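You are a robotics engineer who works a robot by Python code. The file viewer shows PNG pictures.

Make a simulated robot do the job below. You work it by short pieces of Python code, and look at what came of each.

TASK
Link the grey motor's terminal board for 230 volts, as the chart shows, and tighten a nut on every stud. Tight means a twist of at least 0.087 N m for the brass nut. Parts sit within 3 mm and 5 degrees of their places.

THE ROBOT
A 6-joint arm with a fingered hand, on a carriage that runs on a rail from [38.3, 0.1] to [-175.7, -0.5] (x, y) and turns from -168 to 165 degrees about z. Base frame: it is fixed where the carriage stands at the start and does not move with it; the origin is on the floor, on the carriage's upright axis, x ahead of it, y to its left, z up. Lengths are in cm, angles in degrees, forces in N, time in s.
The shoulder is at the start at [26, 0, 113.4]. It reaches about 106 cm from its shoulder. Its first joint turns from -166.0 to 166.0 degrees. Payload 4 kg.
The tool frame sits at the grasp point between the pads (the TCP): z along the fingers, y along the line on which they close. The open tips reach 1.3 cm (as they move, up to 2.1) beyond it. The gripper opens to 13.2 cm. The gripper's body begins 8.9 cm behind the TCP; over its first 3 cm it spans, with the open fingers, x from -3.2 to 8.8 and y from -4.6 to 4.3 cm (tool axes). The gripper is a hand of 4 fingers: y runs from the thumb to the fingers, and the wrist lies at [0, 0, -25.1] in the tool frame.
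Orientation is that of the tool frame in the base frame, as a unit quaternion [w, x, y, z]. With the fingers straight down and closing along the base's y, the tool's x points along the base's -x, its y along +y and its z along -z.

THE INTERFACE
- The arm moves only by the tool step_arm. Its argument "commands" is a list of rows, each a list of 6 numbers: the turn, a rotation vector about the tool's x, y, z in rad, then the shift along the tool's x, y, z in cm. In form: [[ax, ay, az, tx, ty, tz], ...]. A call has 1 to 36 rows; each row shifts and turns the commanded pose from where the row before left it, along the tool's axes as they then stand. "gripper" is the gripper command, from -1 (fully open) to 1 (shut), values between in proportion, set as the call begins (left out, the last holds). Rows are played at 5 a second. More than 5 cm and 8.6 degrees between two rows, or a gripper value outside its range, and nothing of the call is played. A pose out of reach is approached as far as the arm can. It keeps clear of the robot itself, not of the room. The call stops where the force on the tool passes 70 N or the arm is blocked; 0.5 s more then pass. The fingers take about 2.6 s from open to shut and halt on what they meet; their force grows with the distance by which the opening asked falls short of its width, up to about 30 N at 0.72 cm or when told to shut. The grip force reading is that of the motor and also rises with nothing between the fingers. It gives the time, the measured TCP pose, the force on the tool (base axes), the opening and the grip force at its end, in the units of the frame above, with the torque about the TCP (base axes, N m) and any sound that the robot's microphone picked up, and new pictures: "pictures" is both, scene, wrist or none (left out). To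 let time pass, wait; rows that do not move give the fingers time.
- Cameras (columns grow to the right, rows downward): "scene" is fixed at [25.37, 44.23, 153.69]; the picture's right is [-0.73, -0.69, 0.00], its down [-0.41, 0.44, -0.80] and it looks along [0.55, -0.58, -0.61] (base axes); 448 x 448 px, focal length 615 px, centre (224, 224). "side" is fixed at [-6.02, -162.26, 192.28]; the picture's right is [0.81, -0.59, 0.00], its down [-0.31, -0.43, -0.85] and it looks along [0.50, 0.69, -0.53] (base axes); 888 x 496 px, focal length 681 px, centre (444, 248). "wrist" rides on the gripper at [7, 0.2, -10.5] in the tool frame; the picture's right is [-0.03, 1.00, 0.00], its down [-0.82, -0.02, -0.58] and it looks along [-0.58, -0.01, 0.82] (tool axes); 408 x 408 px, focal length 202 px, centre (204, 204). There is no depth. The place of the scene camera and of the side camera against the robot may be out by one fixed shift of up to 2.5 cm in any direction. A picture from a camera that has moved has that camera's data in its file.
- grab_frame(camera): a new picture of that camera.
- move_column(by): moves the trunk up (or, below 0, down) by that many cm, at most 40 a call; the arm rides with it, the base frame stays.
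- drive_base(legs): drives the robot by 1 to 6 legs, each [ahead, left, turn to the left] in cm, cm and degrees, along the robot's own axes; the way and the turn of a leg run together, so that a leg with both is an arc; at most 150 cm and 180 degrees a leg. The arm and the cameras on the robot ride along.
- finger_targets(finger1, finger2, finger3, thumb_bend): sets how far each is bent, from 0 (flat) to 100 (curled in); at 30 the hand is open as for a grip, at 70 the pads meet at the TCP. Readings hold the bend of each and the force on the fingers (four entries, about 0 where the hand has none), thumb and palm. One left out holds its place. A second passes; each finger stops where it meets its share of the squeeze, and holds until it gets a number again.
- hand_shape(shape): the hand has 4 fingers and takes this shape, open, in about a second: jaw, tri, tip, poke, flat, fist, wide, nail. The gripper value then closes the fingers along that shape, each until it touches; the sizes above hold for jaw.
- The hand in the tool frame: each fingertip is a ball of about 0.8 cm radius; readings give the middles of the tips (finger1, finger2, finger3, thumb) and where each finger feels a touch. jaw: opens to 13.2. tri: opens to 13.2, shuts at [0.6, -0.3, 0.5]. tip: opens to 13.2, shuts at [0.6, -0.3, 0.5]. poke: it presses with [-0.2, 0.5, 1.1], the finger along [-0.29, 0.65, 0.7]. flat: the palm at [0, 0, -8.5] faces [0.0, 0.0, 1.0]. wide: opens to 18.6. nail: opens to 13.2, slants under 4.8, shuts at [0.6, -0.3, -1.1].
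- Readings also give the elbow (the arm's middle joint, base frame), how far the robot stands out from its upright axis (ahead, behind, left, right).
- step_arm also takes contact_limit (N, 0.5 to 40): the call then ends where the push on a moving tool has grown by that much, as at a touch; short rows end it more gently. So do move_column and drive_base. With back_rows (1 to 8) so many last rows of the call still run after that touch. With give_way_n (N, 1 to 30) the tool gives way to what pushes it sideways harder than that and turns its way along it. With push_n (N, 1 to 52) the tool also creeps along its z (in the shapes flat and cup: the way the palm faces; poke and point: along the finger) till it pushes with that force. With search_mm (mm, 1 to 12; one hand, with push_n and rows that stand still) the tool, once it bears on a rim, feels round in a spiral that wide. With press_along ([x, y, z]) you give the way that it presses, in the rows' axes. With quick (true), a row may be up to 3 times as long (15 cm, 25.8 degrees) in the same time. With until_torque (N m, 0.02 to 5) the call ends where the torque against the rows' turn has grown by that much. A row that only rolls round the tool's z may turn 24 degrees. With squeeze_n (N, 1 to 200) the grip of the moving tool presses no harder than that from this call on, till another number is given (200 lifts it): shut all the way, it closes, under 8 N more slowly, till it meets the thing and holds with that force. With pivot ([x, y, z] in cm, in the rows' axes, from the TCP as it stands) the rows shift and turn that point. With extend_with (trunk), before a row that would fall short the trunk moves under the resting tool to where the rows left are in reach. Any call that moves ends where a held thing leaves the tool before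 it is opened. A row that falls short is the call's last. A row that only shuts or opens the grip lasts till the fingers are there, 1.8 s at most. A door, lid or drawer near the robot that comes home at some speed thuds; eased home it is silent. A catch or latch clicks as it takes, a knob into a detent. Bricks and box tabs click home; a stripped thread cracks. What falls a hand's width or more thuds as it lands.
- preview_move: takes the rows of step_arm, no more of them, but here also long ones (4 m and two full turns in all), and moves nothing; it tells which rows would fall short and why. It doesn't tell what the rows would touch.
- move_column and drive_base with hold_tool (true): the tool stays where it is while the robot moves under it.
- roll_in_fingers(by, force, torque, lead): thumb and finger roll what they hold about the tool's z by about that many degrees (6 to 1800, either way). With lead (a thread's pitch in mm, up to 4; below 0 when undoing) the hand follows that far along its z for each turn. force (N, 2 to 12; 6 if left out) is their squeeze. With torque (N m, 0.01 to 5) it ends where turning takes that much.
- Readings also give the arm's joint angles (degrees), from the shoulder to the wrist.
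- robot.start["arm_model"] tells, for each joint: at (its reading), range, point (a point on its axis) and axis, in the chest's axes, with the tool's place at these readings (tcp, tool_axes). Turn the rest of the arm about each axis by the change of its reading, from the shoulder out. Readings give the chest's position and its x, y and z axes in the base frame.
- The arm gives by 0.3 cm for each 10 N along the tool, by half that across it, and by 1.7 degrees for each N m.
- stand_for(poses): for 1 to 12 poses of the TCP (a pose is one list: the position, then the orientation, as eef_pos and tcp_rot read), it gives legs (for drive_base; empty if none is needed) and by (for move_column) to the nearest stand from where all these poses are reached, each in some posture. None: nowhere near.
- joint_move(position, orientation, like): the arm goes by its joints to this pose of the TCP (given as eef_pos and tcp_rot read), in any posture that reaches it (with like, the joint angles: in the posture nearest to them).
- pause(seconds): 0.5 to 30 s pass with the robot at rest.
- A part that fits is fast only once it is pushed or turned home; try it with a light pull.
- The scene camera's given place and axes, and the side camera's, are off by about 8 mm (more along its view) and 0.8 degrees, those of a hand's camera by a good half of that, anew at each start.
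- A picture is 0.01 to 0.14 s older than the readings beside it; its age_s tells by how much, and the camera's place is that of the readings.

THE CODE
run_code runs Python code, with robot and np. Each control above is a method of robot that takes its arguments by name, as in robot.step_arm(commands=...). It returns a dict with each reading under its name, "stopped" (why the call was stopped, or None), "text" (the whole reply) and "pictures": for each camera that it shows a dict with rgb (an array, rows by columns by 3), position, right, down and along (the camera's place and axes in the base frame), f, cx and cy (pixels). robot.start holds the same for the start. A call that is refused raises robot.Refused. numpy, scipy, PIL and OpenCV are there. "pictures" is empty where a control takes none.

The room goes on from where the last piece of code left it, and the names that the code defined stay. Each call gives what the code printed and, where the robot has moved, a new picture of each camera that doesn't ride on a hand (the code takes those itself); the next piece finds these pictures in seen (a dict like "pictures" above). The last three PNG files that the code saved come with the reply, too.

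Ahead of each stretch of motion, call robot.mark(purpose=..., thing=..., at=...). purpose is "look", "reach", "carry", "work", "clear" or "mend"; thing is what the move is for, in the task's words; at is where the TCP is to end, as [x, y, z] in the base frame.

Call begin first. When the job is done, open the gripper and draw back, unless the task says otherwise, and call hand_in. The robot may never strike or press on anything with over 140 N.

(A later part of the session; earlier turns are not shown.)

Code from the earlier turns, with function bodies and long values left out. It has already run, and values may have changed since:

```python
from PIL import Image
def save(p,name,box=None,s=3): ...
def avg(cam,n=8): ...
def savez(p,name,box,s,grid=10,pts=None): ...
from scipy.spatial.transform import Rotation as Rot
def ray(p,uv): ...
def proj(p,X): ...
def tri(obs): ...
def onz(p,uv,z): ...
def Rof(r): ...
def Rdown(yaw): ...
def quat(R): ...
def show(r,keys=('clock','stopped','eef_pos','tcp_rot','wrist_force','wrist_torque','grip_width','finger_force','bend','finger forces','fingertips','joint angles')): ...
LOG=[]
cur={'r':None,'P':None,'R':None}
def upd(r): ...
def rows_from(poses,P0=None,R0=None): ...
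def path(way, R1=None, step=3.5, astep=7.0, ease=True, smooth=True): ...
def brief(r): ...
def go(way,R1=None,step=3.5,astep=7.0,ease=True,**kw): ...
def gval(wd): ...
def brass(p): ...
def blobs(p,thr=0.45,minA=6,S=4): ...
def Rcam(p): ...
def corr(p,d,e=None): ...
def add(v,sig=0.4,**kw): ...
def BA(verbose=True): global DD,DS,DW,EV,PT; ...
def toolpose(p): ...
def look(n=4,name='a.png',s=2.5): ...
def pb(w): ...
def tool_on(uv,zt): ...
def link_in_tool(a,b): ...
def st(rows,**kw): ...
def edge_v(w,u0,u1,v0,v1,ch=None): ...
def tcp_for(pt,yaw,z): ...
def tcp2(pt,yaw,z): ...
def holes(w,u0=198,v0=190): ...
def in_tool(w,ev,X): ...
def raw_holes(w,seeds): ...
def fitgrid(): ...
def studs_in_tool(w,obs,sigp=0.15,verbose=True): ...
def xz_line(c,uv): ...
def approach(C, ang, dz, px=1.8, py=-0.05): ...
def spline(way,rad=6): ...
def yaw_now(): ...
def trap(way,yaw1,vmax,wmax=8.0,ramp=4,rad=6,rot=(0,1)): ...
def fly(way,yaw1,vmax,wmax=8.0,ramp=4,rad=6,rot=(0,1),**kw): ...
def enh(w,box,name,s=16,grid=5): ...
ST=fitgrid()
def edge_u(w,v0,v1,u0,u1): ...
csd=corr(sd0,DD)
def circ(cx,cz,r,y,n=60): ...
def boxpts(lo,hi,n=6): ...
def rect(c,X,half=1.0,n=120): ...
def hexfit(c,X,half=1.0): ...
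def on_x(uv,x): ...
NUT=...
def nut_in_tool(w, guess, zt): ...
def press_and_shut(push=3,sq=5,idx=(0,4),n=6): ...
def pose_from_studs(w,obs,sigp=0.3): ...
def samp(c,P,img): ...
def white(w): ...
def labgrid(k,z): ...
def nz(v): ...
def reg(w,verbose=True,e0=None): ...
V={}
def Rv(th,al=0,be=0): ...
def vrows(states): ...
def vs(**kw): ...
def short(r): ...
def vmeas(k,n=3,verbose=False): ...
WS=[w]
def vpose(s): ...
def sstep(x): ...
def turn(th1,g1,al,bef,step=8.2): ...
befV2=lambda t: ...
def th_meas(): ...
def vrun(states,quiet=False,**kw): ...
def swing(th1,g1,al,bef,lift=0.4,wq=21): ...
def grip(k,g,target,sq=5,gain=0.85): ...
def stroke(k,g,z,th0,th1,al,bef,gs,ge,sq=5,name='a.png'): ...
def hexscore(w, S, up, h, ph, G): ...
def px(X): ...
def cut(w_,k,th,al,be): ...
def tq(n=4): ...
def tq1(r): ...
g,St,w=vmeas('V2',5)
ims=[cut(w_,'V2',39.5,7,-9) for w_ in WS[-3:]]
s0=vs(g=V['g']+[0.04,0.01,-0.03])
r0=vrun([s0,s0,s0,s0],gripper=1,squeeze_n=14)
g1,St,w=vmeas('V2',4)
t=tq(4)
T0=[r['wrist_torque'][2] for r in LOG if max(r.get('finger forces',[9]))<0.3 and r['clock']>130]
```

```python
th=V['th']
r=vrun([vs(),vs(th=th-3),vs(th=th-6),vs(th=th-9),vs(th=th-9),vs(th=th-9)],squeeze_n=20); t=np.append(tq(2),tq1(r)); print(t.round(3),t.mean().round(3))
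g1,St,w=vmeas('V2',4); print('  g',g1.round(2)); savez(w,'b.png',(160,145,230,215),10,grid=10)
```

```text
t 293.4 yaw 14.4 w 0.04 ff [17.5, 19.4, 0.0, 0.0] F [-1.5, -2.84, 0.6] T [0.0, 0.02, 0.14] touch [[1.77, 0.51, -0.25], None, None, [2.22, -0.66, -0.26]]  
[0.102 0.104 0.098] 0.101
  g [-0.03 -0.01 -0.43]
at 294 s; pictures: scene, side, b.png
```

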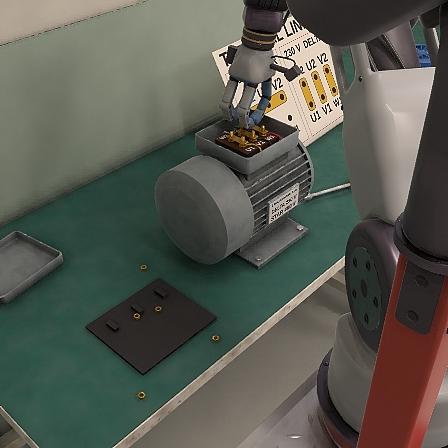

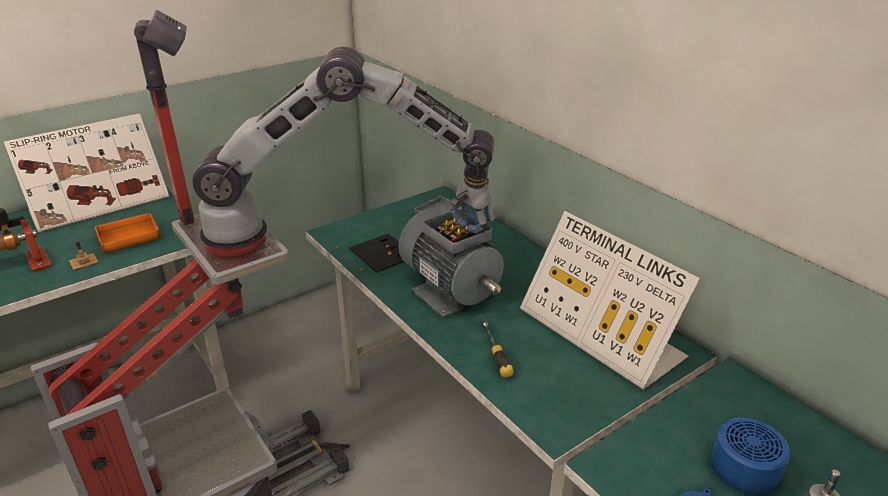

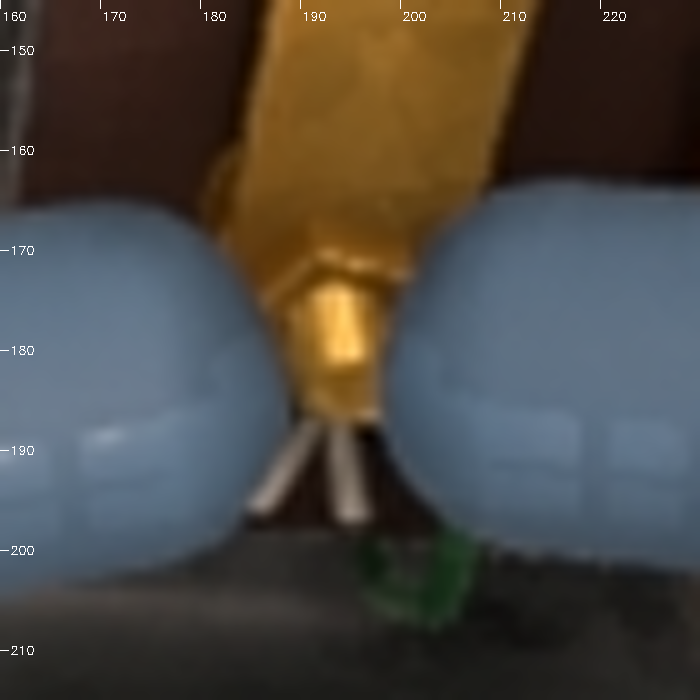

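```python
th=V['th']; gz=V['g']+[0,0,-0.03]
r=vrun([vs(th=th-4,g=gz),vs(th=th-9,g=gz),vs(th=th-14,g=gz),vs(th=th-18,g=gz),vs(th=th-18,g=gz),vs(th=th-18,g=gz)]); t=np.append(tq(2),tq1(r)); print(t.round(3),t.mean().round(3))
g1,St,w=vmeas('V2',4); print('  g',g1.round(2)); savez(w,'b.png',(160,145,230,215),10,grid=10)
```

```text
t 295.7 yaw -3.5 w 0.03 ff [23.6, 19.6, 0.0, 0.0] F [-1.18, -3.58, 4.13] T [0.08, 0.09, 0.24] touch [[1.87, 0.9, -0.36], None, None, [2.25, -0.63, -0.31]]  
[0.139 0.175 0.173] 0.162
  g [-0.05 -0.   -0.41]
at 297 s; pictures: scene, side, b.png
```

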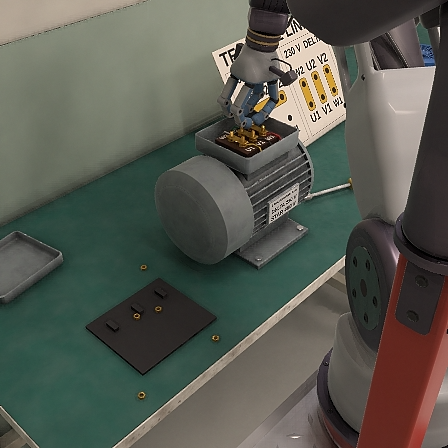

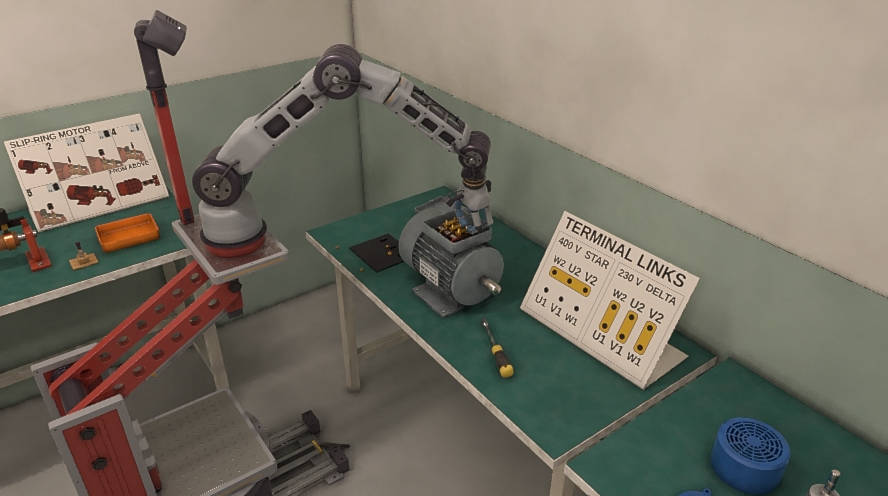

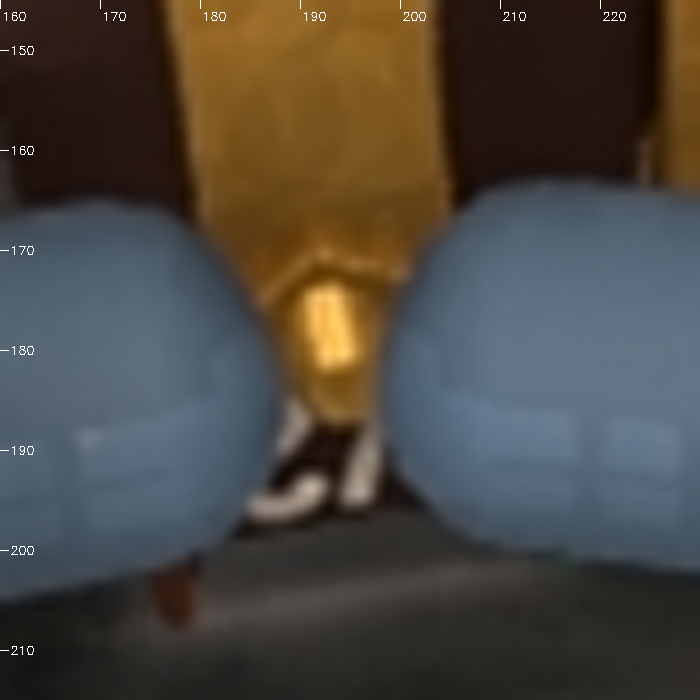

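```python
th=V['th']
s=vs(th=th-3,be=-13,g=V['g']+[0,0,0.03])
r=vrun([vs(th=th-1,be=-11),s,s,s]); t=np.append(tq(2),tq1(r)); print(t.round(3),t.mean().round(3),LOG[-1]['touch'],LOG[-1]['mean force'])
g1,St,w=vmeas('V2',4); print('  g',g1.round(2)); savez(w,'b.png',(160,145,230,215),10,grid=10)
```

```text
t 297.8 yaw -6.7 w 0.12 ff [18.0, 20.8, 0.1, 0.0] F [0.76, -4.02, 1.78] T [-0.05, 0.0, 0.21] touch [[1.78, 0.53, -0.33], None, None, [2.31, -0.61, -0.31]]  
[0.154 0.142 0.137] 0.144 [[1.78, 0.5, -0.27], None, None, [2.25, -0.58, -0.36]] [1.67, -4.31, 1.47]
  g [ 0.03 -0.04 -0.43]
at 299 s; pictures: scene, side, b.png
```

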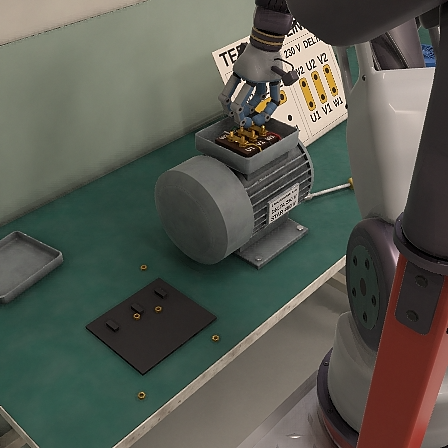

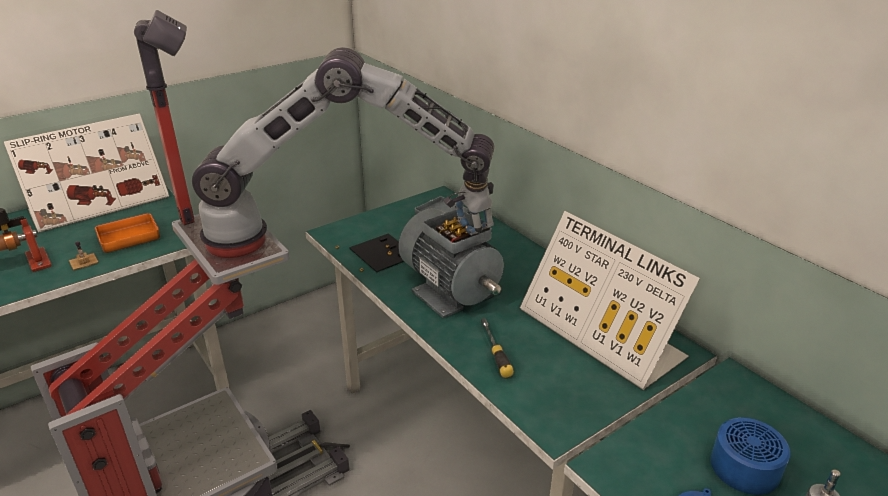

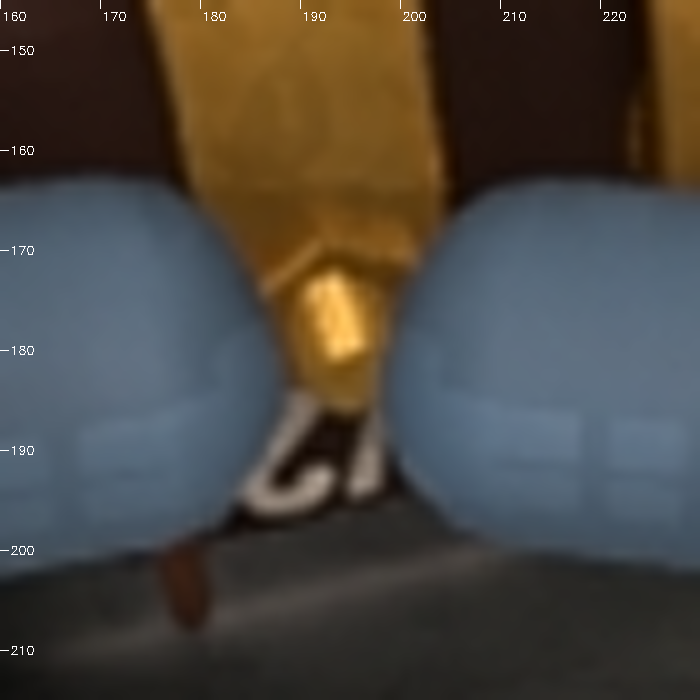

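```python
TW={'V2':0.14}
def release(up=1.6):
    g=V['g']
    return vrun([vs(),vs(g=g+[0,0,0.3]),vs(g=g+[0,0,0.9]),vs(g=g+[0,0,up])],gripper=gval(1.1))
robot.mark(purpose='clear',thing='brass nut on stud V2',at=[95.7,-35.9,98.2])
r=release()
w=avg('wrist',5); savez(w,'b.png',(140,100,260,220),7,grid=10)
T=tcp_for(NUT['N6'],-1,75.15)
robot.mark(purpose='reach',thing='brass nut',at=[float(v) for v in T])
P=cur['P']
r=fly([P+[0,0,3.5],[88,-12,101],[T[0]+0.5,T[1]-2,86],T],-1,4.2,gripper=gval(2.1))
w=look(4,'a.png',2)
X,a,af,q,im=nut_in_tool(w,[1.8,0],cur['P'][2]-74.5+0.05); print(X.round(2),round(a,1),round(af,2),round(q,2))
```

```text
t 301.2 yaw -6.7 w 1.11 ff [0.0, 0.0, 0.0, 0.1] F [1.1, -0.3, -0.5] T [0.0, 0.03, -0.01] touch None  
rows 19
{'clock': 305.4, 'stopped': None, 'eef_pos': [78.13, 9.45, 77.06], 'wrist_force': [-1.1, -0.1, -0.2], 'wrist_torque': [-0.02, 0.01, 0.01], 'grip_width': 2.02, 'finger_force': 0.0, 'finger forces': [0.0, 0.0, 0.0, 0.1, 0.1, 0.0], 'fingertips': [[1.87, 1.79, -1.12], [-1.75, 1.76, -1.04], [-1.79, -1.83, -1.09], [1.77, -1.92, -1.12]]} rot [ 0.23 -0.23 -1.38]
   >> ["out of reach, approached as far as the arm can: row 18 (row 18: the arm can't take that pose from this posture; short by 0.9 cm and 0.0 degrees)", "joints allow a turn about the tool's z of: [360.0, -100.0]"]
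cam-derived TCP [78.067  9.395 77.119] [ 0.19 -0.24 -1.54]
[ 2.23 -0.02  2.61] -0.3 1.06 0.13
at 305 s; pictures: scene, side, b.png, a.png
```

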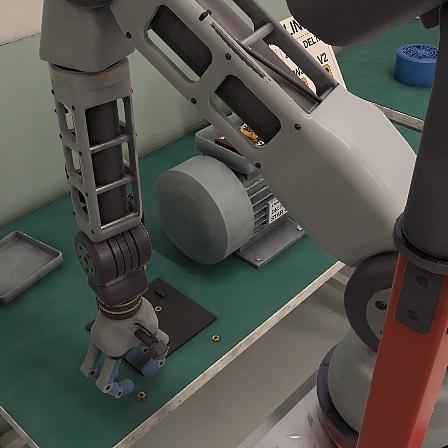

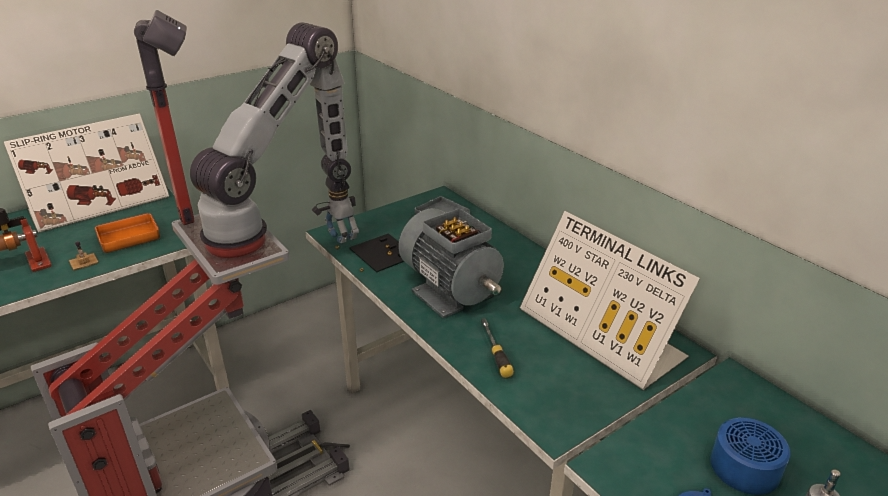

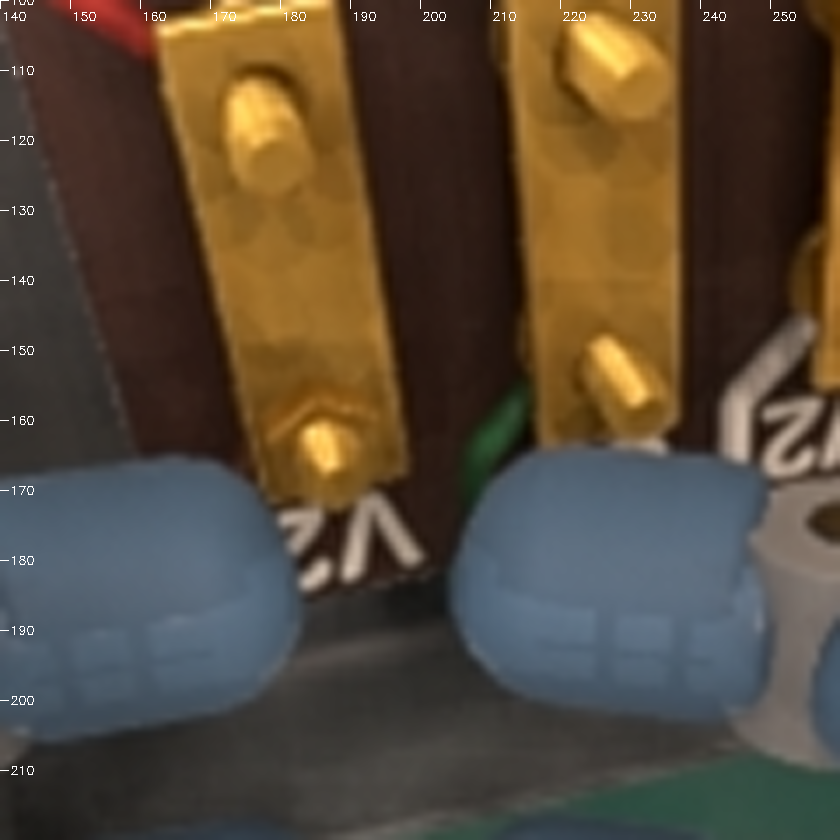

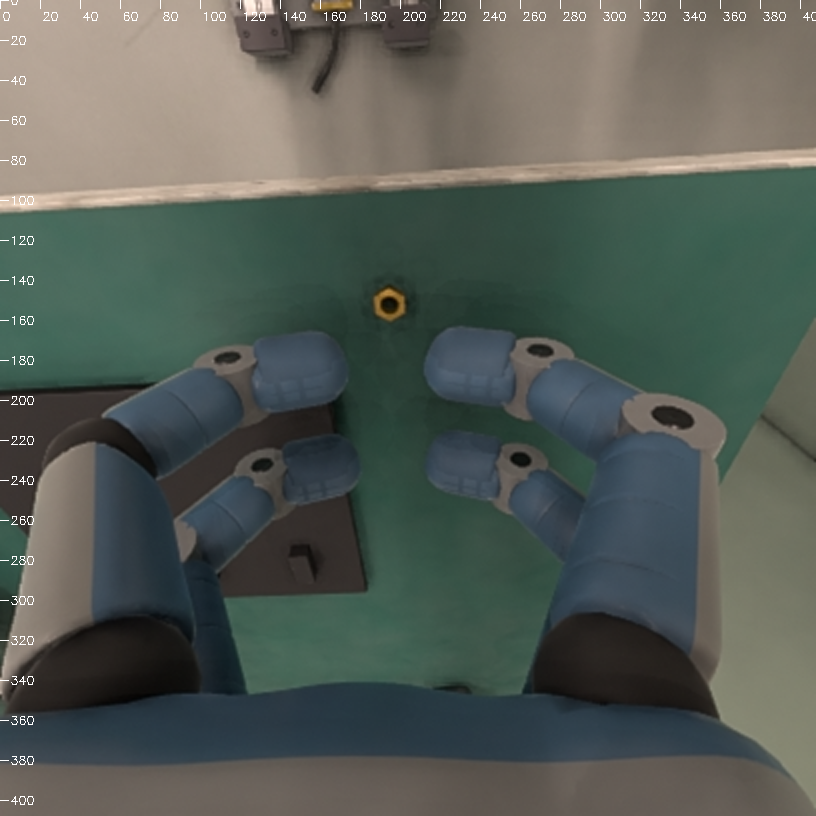

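```python
print(cur['r']['text'])
for j in robot.start['arm_model']['joints'] if isinstance(robot.start['arm_model'],dict) and 'joints' in robot.start['arm_model'] else [robot.start['arm_model']]: print(j)
for yaw in (-1,59,-61):
    T=tcp_for(NUT['N6'],yaw,73.6)
    print(yaw,robot.preview_move(commands=rows_from([(T,Rdown(yaw))]))['text'])
def pose7(P,R): q=R.as_quat(); return [float(v) for v in list(P)+[q[3],q[0],q[1],q[2]]]
ps=[pose7(tcp_for(NUT['N6'],59,73.5),Rdown(59)),pose7(tcp_for(NUT['N4'],-105,73.5),Rdown(-105)),pose7(tcp_for(ST['W2'],0,96.5),Rdown(0))]
print(robot.stand_for(poses=ps)['text'])
```

```text
clock: 305.4
eef_pos: [78.13, 9.45, 77.06]
tcp_rot: [0.002, 0.012, 1.0, 0.002]
wrist_force: [-1.1, -0.1, -0.2]
wrist_torque: [-0.02, 0.01, 0.01]
grip_width: 2.02
finger_force: 0.0
shape: nail
bend: [70.0, 69.0, 69.0, 53.0]
finger forces: [0.0, 0.0, 0.0, 0.1, 0.1, 0.0]
fingertips: [[1.87, 1.79, -1.12], [-1.75, 1.76, -1.04], [-1.79, -1.83, -1.09], [1.77, -1.92, -1.12]]
joint angles: [-14.3, 46.4, 0.0, 133.1, 23.0, 0.3, -97.4]
elbow: [73.6, 8.18, 139.64]
out of reach, approached as far as the arm can: row 18 (row 18: the arm can't take that pose from this posture; short by 0.9 cm and 0.0 degrees)
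joints allow a turn about the tool's z of: [360.0, -100.0]
trunk travel left (down, up): [-45.0, 17.8]
robot x, y, heading: [15.37, -0.3, -0.1]
stands out: [69.0, 214.1, 24.6, 23.8]
chest position: [41.45, -0.03, 113.49]
chest axes: [[1.0, 0.0, 0.0], [0.0, 1.0, 0.0], [0.0, 0.0, 1.0]]
{'at': [-36.95, 0.54, 0.0, 117.16, -0.01, 62.3, -53.05], 'range': [[-164.0, 164.0], [-84.0, 118.0], [0.0, 0.0], [2.0, 147.0], [-164.0, 164.0], [-115.0, 115.0], [-172.0, 172.0]], 'point': [[0.0, 0.0, -16.25], [0.0, 0.0, 0.0], [0.1, 0.07, 12.72], [3.52, 2.65, 42.36], [13.52, 10.17, 40.32], [31.61, 23.78, 28.43], [31.61, 23.78, 21.43]], 'axis': [[0.0, 0.0, -1.0], [-0.6011, 0.7992, 0.0], [0.0, 0.0, 0.0], [-0.6011, 0.7992, 0.0], [0.7076, 0.5323, -0.4647], [-0.6011, 0.7991, -0.0001], [0.0001, 0.0, -1.0]], 'slides': [False, False, False, False, False, False, False], 'tcp': [31.61, 23.78, 3.3], 'tool_axes': [[-1.0, -0.0001, -0.0001], [-0.0001, 1.0, 0.0], [0.0001, 0.0, -1.0]]}
-1 every row is in reach
fingertips at the last pose, as now bent (base frame): [[76.0, 11.3, 74.8], [79.6, 11.2, 74.7], [79.6, 7.6, 74.8], [76.0, 7.6, 74.8]]
59 every row is in reach
fingertips at the last pose, as now bent (base frame): [[74.4, 10.4, 74.8], [76.3, 13.4, 74.7], [79.4, 11.6, 74.8], [77.6, 8.5, 74.8]]
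-61 every row is in reach
fingertips at the last pose, as now bent (base frame): [[77.6, 10.3, 74.8], [79.3, 7.1, 74.7], [76.2, 5.4, 74.8], [74.4, 8.5, 74.8]]
legs: []
by: 0.0
at 305 s; pictures: scene, side
```

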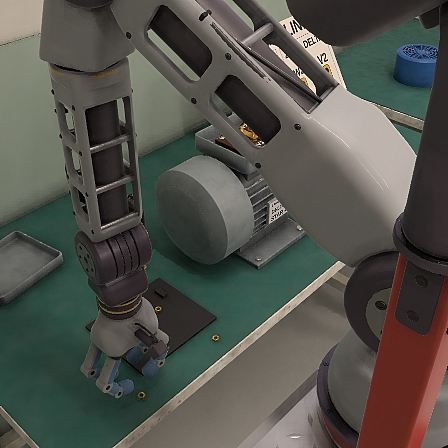

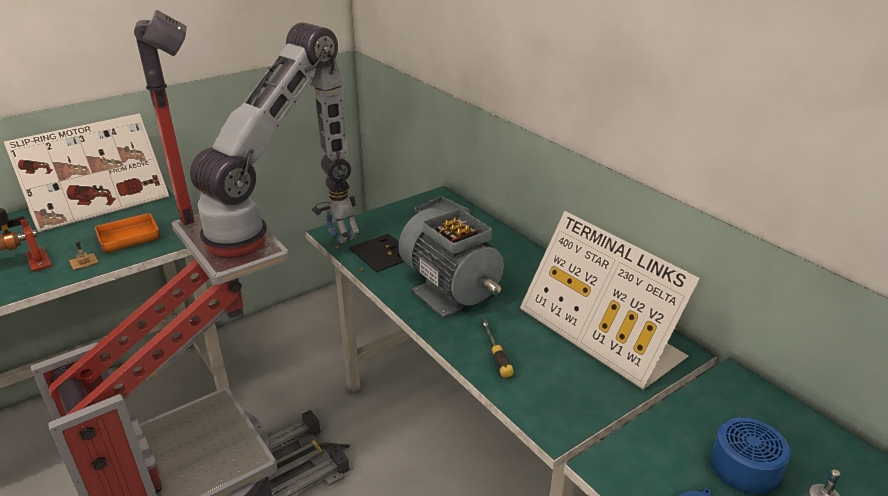

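```python
sd=avg('side',6); savez(sd,'a.png',(20,190,330,496),3.2,grid=20)
def ony(c,uv,y):
    d=ray(c,uv) if not isinstance(ray(c,uv),tuple) else ray(c,uv)[1]; p=np.array(c['position']); return p+d*(y-p[1])/d[1]
for uv in [(88,433),(95,462),(66,392),(232,290),(235,308),(232,287),(285,253),(237,280),(178,222)]:
    print(uv,[ony(csd,uv,y).round(1).tolist() for y in (-8,-14)])
print({k:v for k,v in robot.start.items() if k not in ('pictures','text','arm_model')})
```

```text
(88, 433) [[-7.8, -8.0, 57.3], [-7.7, -14.0, 62.6]]
(95, 462) [[-8.8, -8.0, 47.0], [-8.6, -14.0, 52.6]]
(66, 392) [[-8.9, -8.0, 72.4], [-8.8, -14.0, 77.1]]
(232, 290) [[35.6, -8.0, 84.4], [33.9, -14.0, 88.6]]
(235, 308) [[35.4, -8.0, 78.4], [33.8, -14.0, 82.8]]
(232, 287) [[35.7, -8.0, 85.3], [34.1, -14.0, 89.4]]
(285, 253) [[51.7, -8.0, 90.1], [49.5, -14.0, 94.0]]
(237, 280) [[37.4, -8.0, 86.9], [35.7, -14.0, 91.0]]
(178, 222) [[26.2, -8.0, 108.7], [24.9, -14.0, 111.9]]
{'stopped': None, 'clock': 0.0, 'eef_pos': [57.6, 23.77, 116.78], 'tcp_rot': [0.0, 0.001, 1.0, 0.0], 'wrist_force': [0.2, -0.4, -1.0], 'wrist_torque': [0.0, 0.02, 0.0], 'grip_width': 13.2, 'finger_force': 0.0, 'shape': 'jaw', 'bend': [30.0, 30.0, 30.0, 30.0], 'finger forces': [0.1, 0.0, 0.0, 0.0, 0.0, 0.0], 'fingertips': [[1.8, 7.49, 0.52], [-1.76, 7.42, 0.64], [-1.75, -7.41, 0.49], [1.74, -7.37, 0.56]], 'joint angles': [-36.9, 0.5, 0.0, 117.2, 0.0, 62.3, -53.1], 'elbow': [29.51, 2.3, 155.7], 'trunk travel left (down, up)': [-45.0, 17.8], 'robot x, y, heading': [-0.18, 0.3, 0.2], 'stands out': [63.7, 198.8, 32.1, 23.8], 'chest position': [26.06, -0.04, 113.42], 'chest axes': [[1.0, 0.0, 0.0], [0.0, 1.0, 0.0], [0.0, 0.0, 1.0]]}
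at 305 s; pictures: a.png
```

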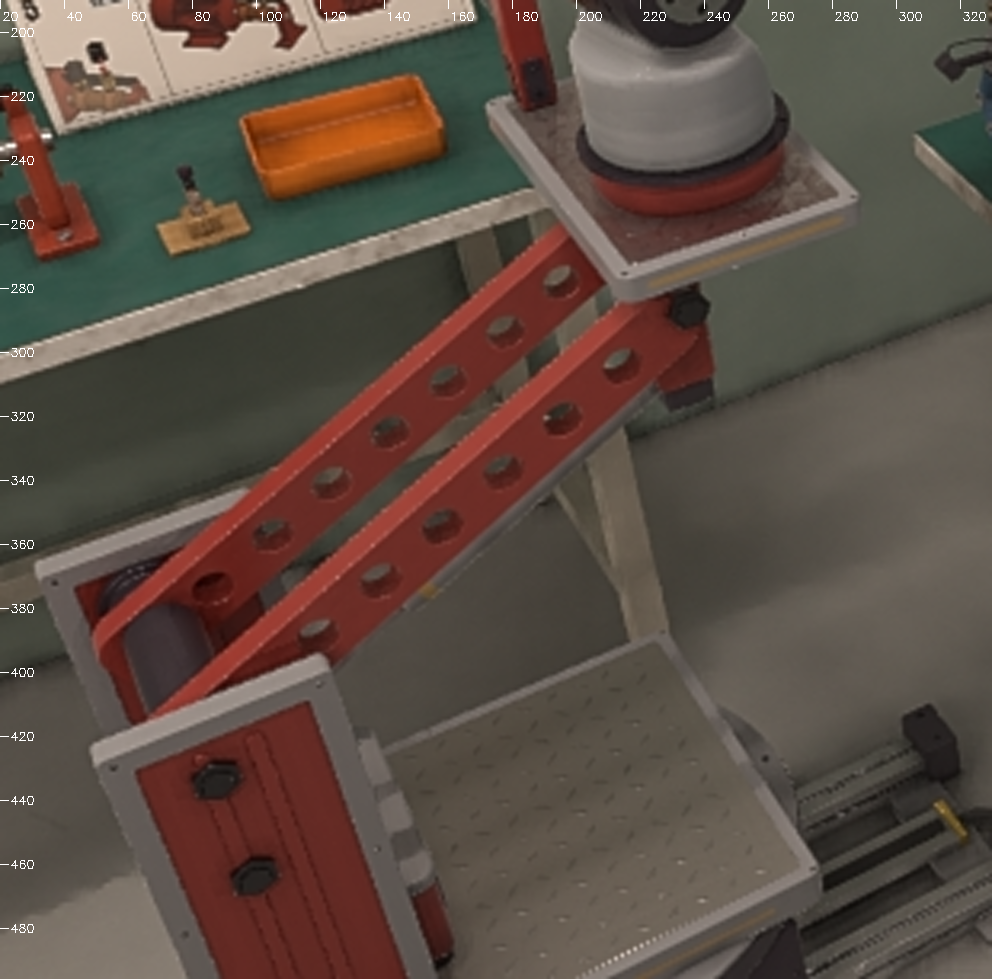

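```python
T=tcp_for(NUT['N6'],59,73.7)
robot.mark(purpose='reach',thing='brass nut',at=[float(v) for v in T])
r=upd(robot.drive_base(legs=[[-5,0,0]],hold_tool=True)); print(r['stopped'],r['eef_pos'],r['joint angles'],r['chest position'])
r=upd(robot.move_column(by=-15,hold_tool=True)); print(r['text'])
w=look(4,'a.png',2)
X,a,af,q,im=nut_in_tool(w,[2.2,0],cur['P'][2]-74.5+0.05); print(X.round(2),round(a,1),round(af,2),round(q,2))
```

```text
None [78.07, 9.37, 77.06] [-12.5, 47.6, 0.0, 125.3, 1.1, 6.9, -77.2] [36.43, -0.03, 113.34]
clock: 310.6
eef_pos: [78.02, 9.36, 77.08]
tcp_rot: [0.002, 0.013, 1.0, 0.002]
wrist_force: [0.4, -0.6, 0.0]
wrist_torque: [0.05, 0.01, 0.01]
grip_width: 2.02
finger_force: 0.1
shape: nail
bend: [70.0, 69.0, 69.0, 53.0]
finger forces: [0.0, 0.1, 0.1, 0.0, 0.0, 0.0]
fingertips: [[1.87, 1.79, -1.12], [-1.75, 1.76, -1.04], [-1.79, -1.83, -1.09], [1.77, -1.92, -1.12]]
joint angles: [-14.2, 23.2, 0.0, 135.9, 0.4, 20.7, -74.8]
elbow: [61.41, 4.98, 136.04]
trunk travel left (down, up): [-30.0, 32.8]
robot x, y, heading: [10.13, 0.12, 0.2]
stands out: [73.2, 209.2, 24.6, 23.8]
chest position: [41.61, 0.03, 98.56]
chest axes: [[1.0, 0.0, 0.0], [0.0, 1.0, 0.0], [0.0, 0.0, 1.0]]
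cam-derived TCP [78.122  9.357 77.106] [ 0.16 -0.21 -1.49]
[2.21 0.05 2.63] -1.2 1.06 0.14
at 311 s; pictures: scene, side, a.png
```

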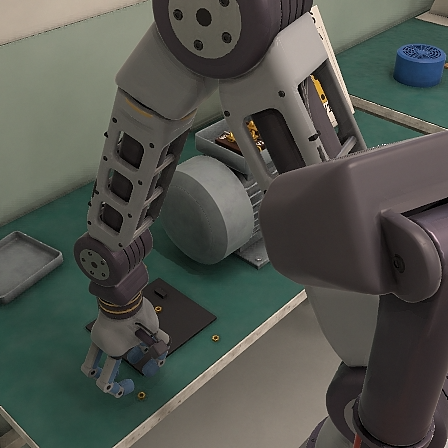

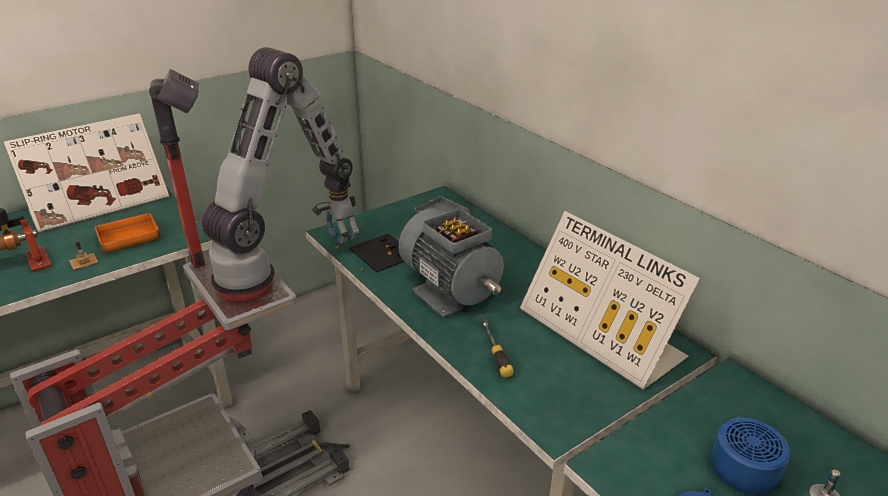

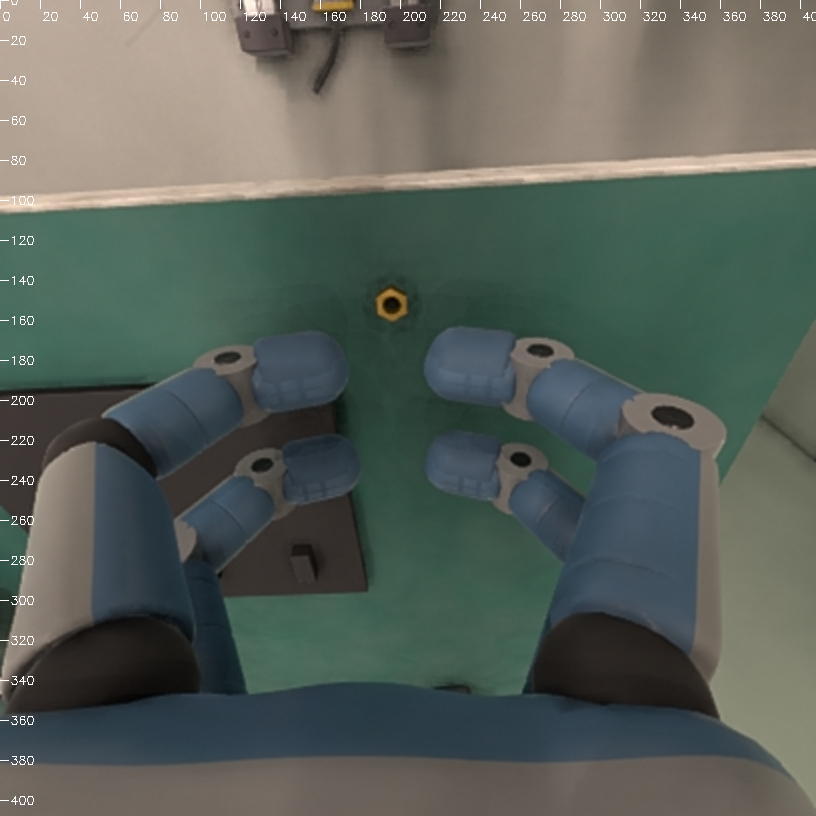

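```python
Pc,Rc=cur['P'],cur['R']
N=Pc+Rc.apply(X); Mc=Pc+Rc.apply(tool_on((166,192.5),Pc[2]-74.6)); print('nut',N.round(2),'mat corner',Mc.round(2),(Mc-N).round(2))
T=tcp_for(N,58.5,75.0)
mid=tcp_for(N,30,76.3)
r=fly([mid,T],58.5,2.0,wmax=8.2,ramp=2,rad=1)
w=look(4,'a.png',2)
X,a,af,q,im=nut_in_tool(w,[1.8,0],cur['P'][2]-74.5+0.05); print(X.round(2),round(a,1),round(af,2),round(q,2))
```

```text
nut [75.82  9.47 74.44] mat corner [78.84  6.96 74.59] [ 3.01 -2.51  0.15]
rows 9
{'clock': 312.8, 'stopped': None, 'eef_pos': [76.66, 11.05, 75.04], 'wrist_force': [0.1, -1.3, 0.2], 'wrist_torque': [0.02, 0.02, 0.0], 'grip_width': 2.02, 'finger_force': 0.0, 'finger forces': [0.0, 0.0, 0.0, 0.0, 0.0, 0.0], 'fingertips': [[1.87, 1.79, -1.12], [-1.75, 1.76, -1.04], [-1.79, -1.83, -1.09], [1.77, -1.92, -1.12]]} rot [ 0.04 -0.16 58.67]
   >> ["joints allow a turn about the tool's z of: [300.0, -40.0]"]
cam-derived TCP [76.619 11.074 74.829] [ 0.14 -0.24 58.5 ]
[ 1.73 -0.05  0.59] -0.4 1.08 0.15
at 313 s; pictures: scene, side, a.png
```

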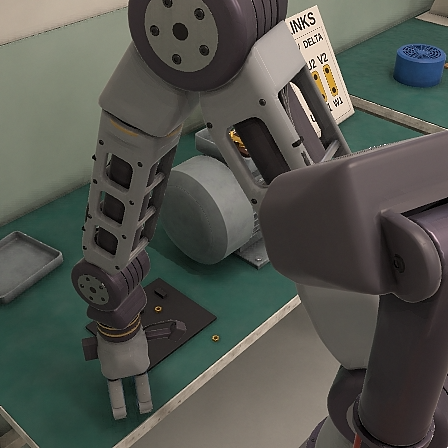

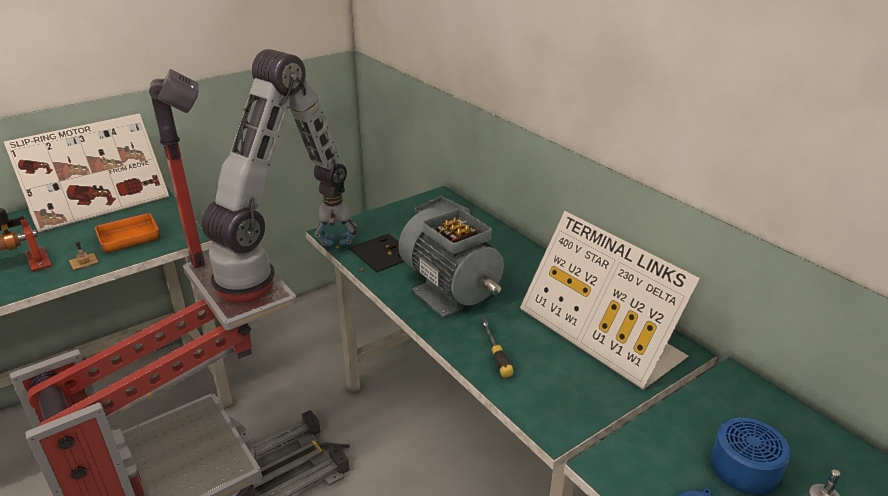

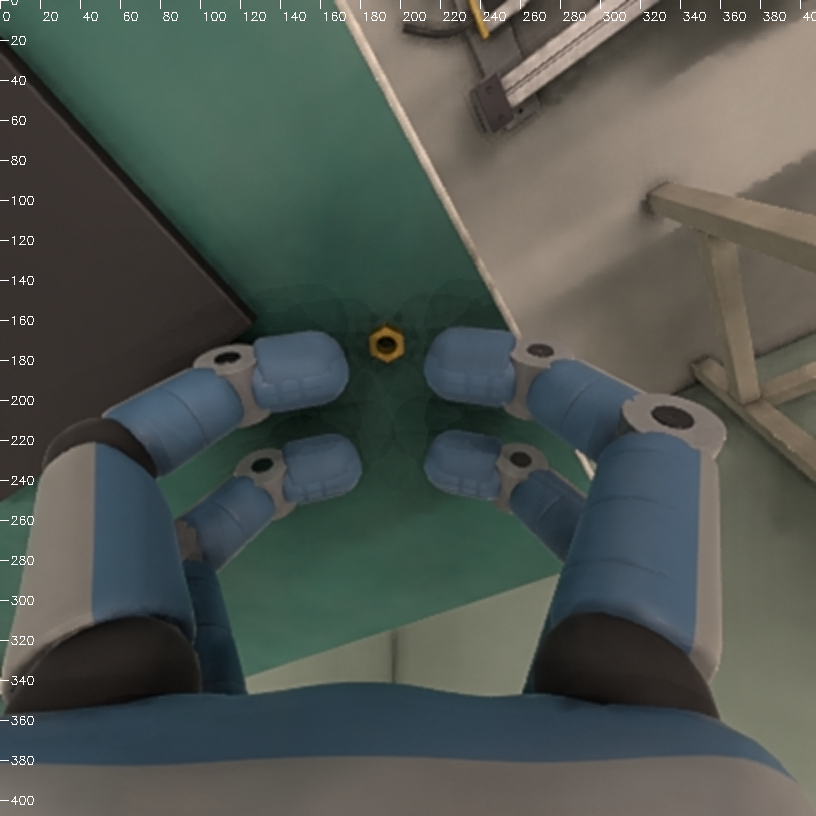

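```python
def approach(C,ang,dz,px=1.83,py=-0.05,**kw):
    R=Rot.from_rotvec([0,0,ang]); t=np.array([C[0],C[1],0])-R.apply([px,py,0])
    t2=Rot.from_rotvec([0,0,ang*0.7]).inv().apply(t*0.2)
    return st([[0,0,ang*0.7,t[0]*.8,t[1]*.8,dz*.55],[0,0,ang*0.3,t2[0],t2[1],dz*.45]],**kw)
r=approach(X,np.radians(a),1.15,gripper=gval(1.5))
r=press_and_shut()
ok=min(r['finger forces'][0],r['finger forces'][4])>2 and r['grip_width']>0.15
if ok:
    robot.mark(purpose='carry',thing='brass nut to stud U2',at=[95.2,-31.6,96.9])
    r=st([[0,0,0,0,0,-0.5]]+[[0,0,0,0,0,-0.75]]*3)
w=avg('wrist',4); savez(w,'a.png',(160,145,230,215),10,grid=10)
```

```text
{'clock': 313.7, 'stopped': None, 'eef_pos': [76.76, 11.09, 73.86], 'wrist_force': [-0.4, 0.0, 0.1], 'wrist_torque': [0.02, -0.01, -0.02], 'grip_width': 1.37, 'finger_force': 0.0, 'finger forces': [0.0, 0.0, 0.0, 0.1, 0.1, 0.0], 'fingertips': [[1.86, 1.21, -1.28], [-1.75, 1.08, -1.3], [-1.75, -1.25, -1.34], [1.75, -1.41, -1.21]]} rot [ 0.14 -0.21 59.08]
   >> ["joints allow a turn about the tool's z of: [300.0, -40.0]"]
{'clock': 314.8, 'stopped': None, 'eef_pos': [76.84, 11.01, 73.74], 'wrist_force': [0.4, 0.1, 1.6], 'wrist_torque': [-0.02, 0.0, -0.02], 'grip_width': 1.45, 'finger_force': 0.0, 'finger forces': [1.3, 0.0, 0.2, 0.1, 1.0, 0.1], 'fingertips': [[1.76, 1.6, -1.08], [-1.82, 1.51, -1.1], [-1.85, -1.6, -1.08], [1.86, -1.52, -1.03]]} rot [ 0.1  -0.06 59.08]
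   >> ['mean force: [-0.07, 0.13, 1.69]', 'touch: [[1.72, 1.52, -0.28], -, -, [1.93, -1.47, -0.28]]', "joints allow a turn about the tool's z of: [300.0, -40.0]"]
{'clock': 316.3, 'stopped': None, 'eef_pos': [76.84, 11.01, 73.71], 'wrist_force': [0.2, 0.3, 3.1], 'wrist_torque': [-0.05, 0.04, 0.02], 'grip_width': 0.33, 'finger_force': 5.0, 'finger forces': [4.7, 0.0, 0.0, 0.1, 4.6, 0.1], 'fingertips': [[1.83, 1.13, -1.11], [-1.77, 0.62, -1.14], [-1.76, -0.61, -1.22], [1.82, -1.0, -1.21]]} rot [ 0.14 -0.21 59.08]
   >> ['mean force: [0.09, 0.23, 2.97]', 'touch: [[1.76, 0.53, -0.75], -, -, [1.78, -0.48, -0.79]]', "joints allow a turn about the tool's z of: [300.0, -40.0]"]
{'clock': 317.5, 'stopped': None, 'eef_pos': [76.86, 11.03, 76.34], 'wrist_force': [0.6, 0.0, -0.1], 'wrist_torque': [0.0, -0.01, -0.02], 'grip_width': 0.22, 'finger_force': 4.7, 'finger forces': [3.4, 0.0, 0.0, 0.0, 3.3, 0.0], 'fingertips': [[1.81, 1.01, -1.07], [-1.77, 0.62, -1.14], [-1.76, -0.61, -1.22], [1.72, -1.01, -1.07]]} rot [ 0.14 -0.21 59.08]
   >> ['touch: [[1.93, 0.44, -0.39], -, -, [1.88, -0.56, -0.45]]', "joints allow a turn about the tool's z of: [300.0, -40.0]"]
at 317 s; pictures: scene, side, a.png
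```

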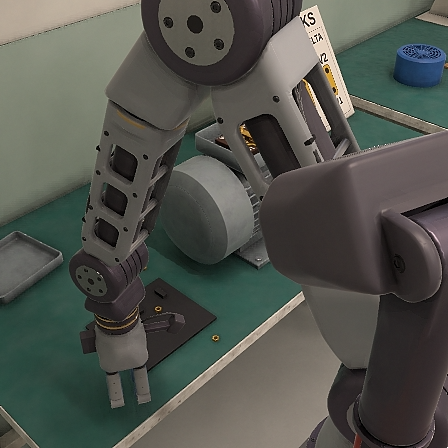

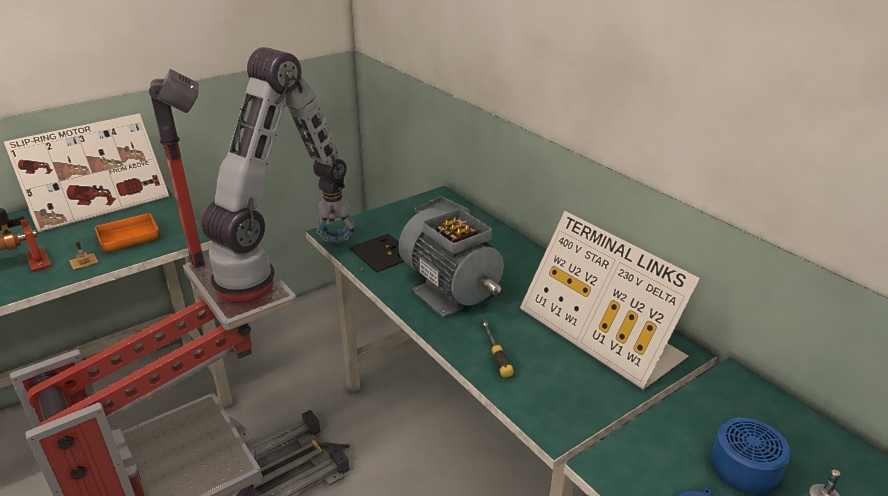

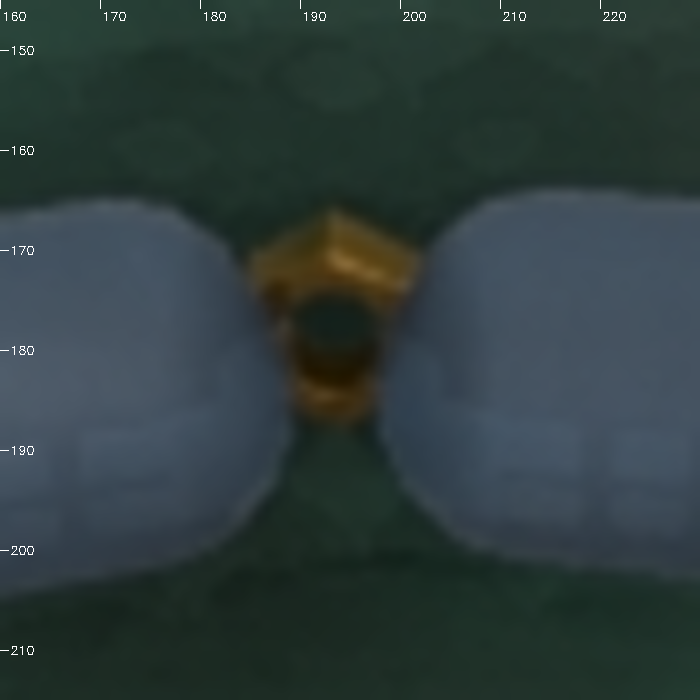

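```python
WN=w
T=tcp_for(ST['U2'],30,98.7)+[0.2,0.1,0]; P=cur['P']
r=fly([P+[0.5,-1.5,8],[83,-5,96],[90,-19,102],T+[0,0.5,2.2],T],30,1.55)
V.update(th=30,al=0,be=0,g=np.zeros(3))
g,St,w=vmeas('U2',4,True); print('g',g.round(2),'stud in tool',St.round(2))
savez(w,'a.png',(150,130,240,220),10,grid=10,pts=[px(St)[0]+0.5])
```

```text
rows 41
{'clock': 326.3, 'stopped': None, 'eef_pos': [95.17, -31.82, 98.99], 'wrist_force': [-0.2, -0.2, -0.5], 'wrist_torque': [0.0, -0.01, 0.01], 'grip_width': 0.15, 'finger_force': 5.3, 'finger forces': [4.4, 0.0, 0.0, 0.1, 4.3, 0.1], 'fingertips': [[1.73, 1.05, -1.09], [-1.74, 0.63, -1.1], [-1.8, -0.76, -1.21], [1.72, -1.01, -1.07]]} rot [-0.36 -0.02 30.13]
   >> ['touch: [[1.89, 0.49, -0.41], -, -, [1.89, -0.5, -0.44]]', "joints allow a turn about the tool's z of: [320.0, -20.0]"]
reg e [-0.227 -0.205  0.125 -0.007  0.007 -0.049] {'U1': 1.0, 'V1': 1.0, 'W1': 1.0, 'W2': 0.16, 'U2': 0.24, 'V2': 0.62} used ['U1', 'V1', 'W1']
g [-0.26  0.08  2.18] stud in tool [ 1.63 -0.23  1.81]
at 326 s; pictures: scene, side, a.png
```

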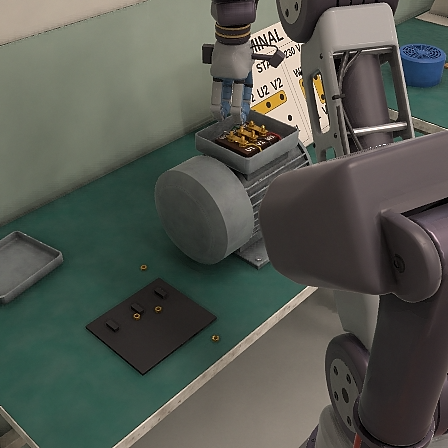

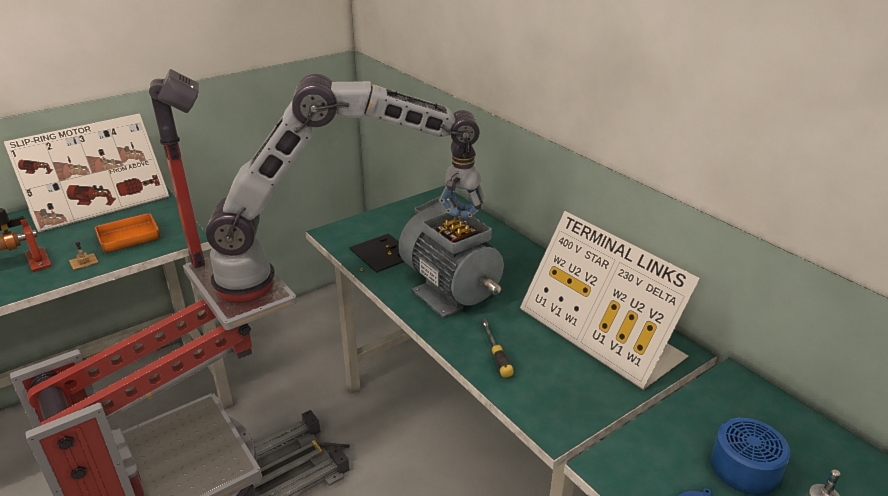

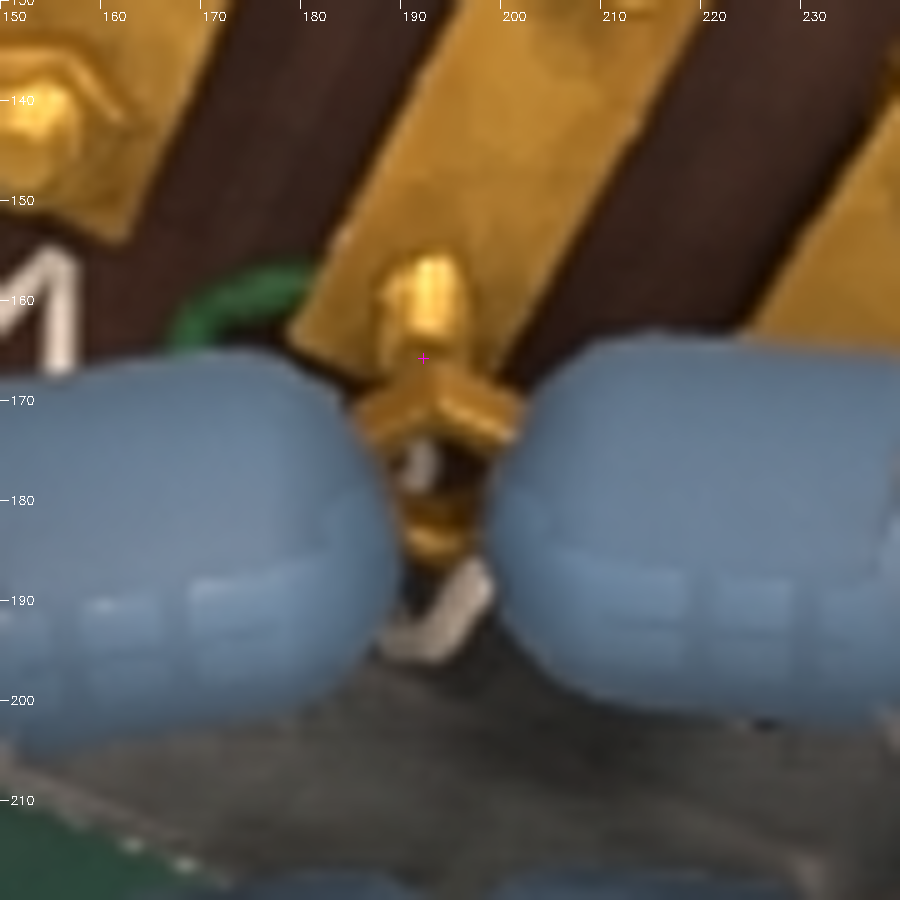

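```python
V['g']=g.copy()
r=vrun([vs(g=[g[0]*0.3,g[1]*0.3,1.7]),vs(g=[0,0,1.2]),vs(g=[0,0,0.95])])
g,St,w=vmeas('U2',4,True); print('g',g.round(2),'stud in tool',St.round(2))
savez(w,'a.png',(160,145,230,215),10,grid=10,pts=[px(St)[0]+0.5])
```

```text
t 327.2 yaw 30.1 w 0.15 ff [4.4, 4.4, 0.1, 0.0] F [0.6, 0.2, 0.5] T [0.01, 0.0, -0.02] touch [[1.9, 0.56, -0.4], None, None, [1.87, -0.51, -0.35]]  
reg e [-0.283 -0.215  0.234 -0.003  0.007 -0.033] {'U1': 1.0, 'V1': 1.0, 'W1': 0.99, 'W2': 0.21, 'U2': 0.15, 'V2': 0.37} used ['U1', 'V1', 'W1']
g [ 0.   -0.03  0.89] stud in tool [ 1.81 -0.    0.52]
at 327 s; pictures: scene, side, a.png
```

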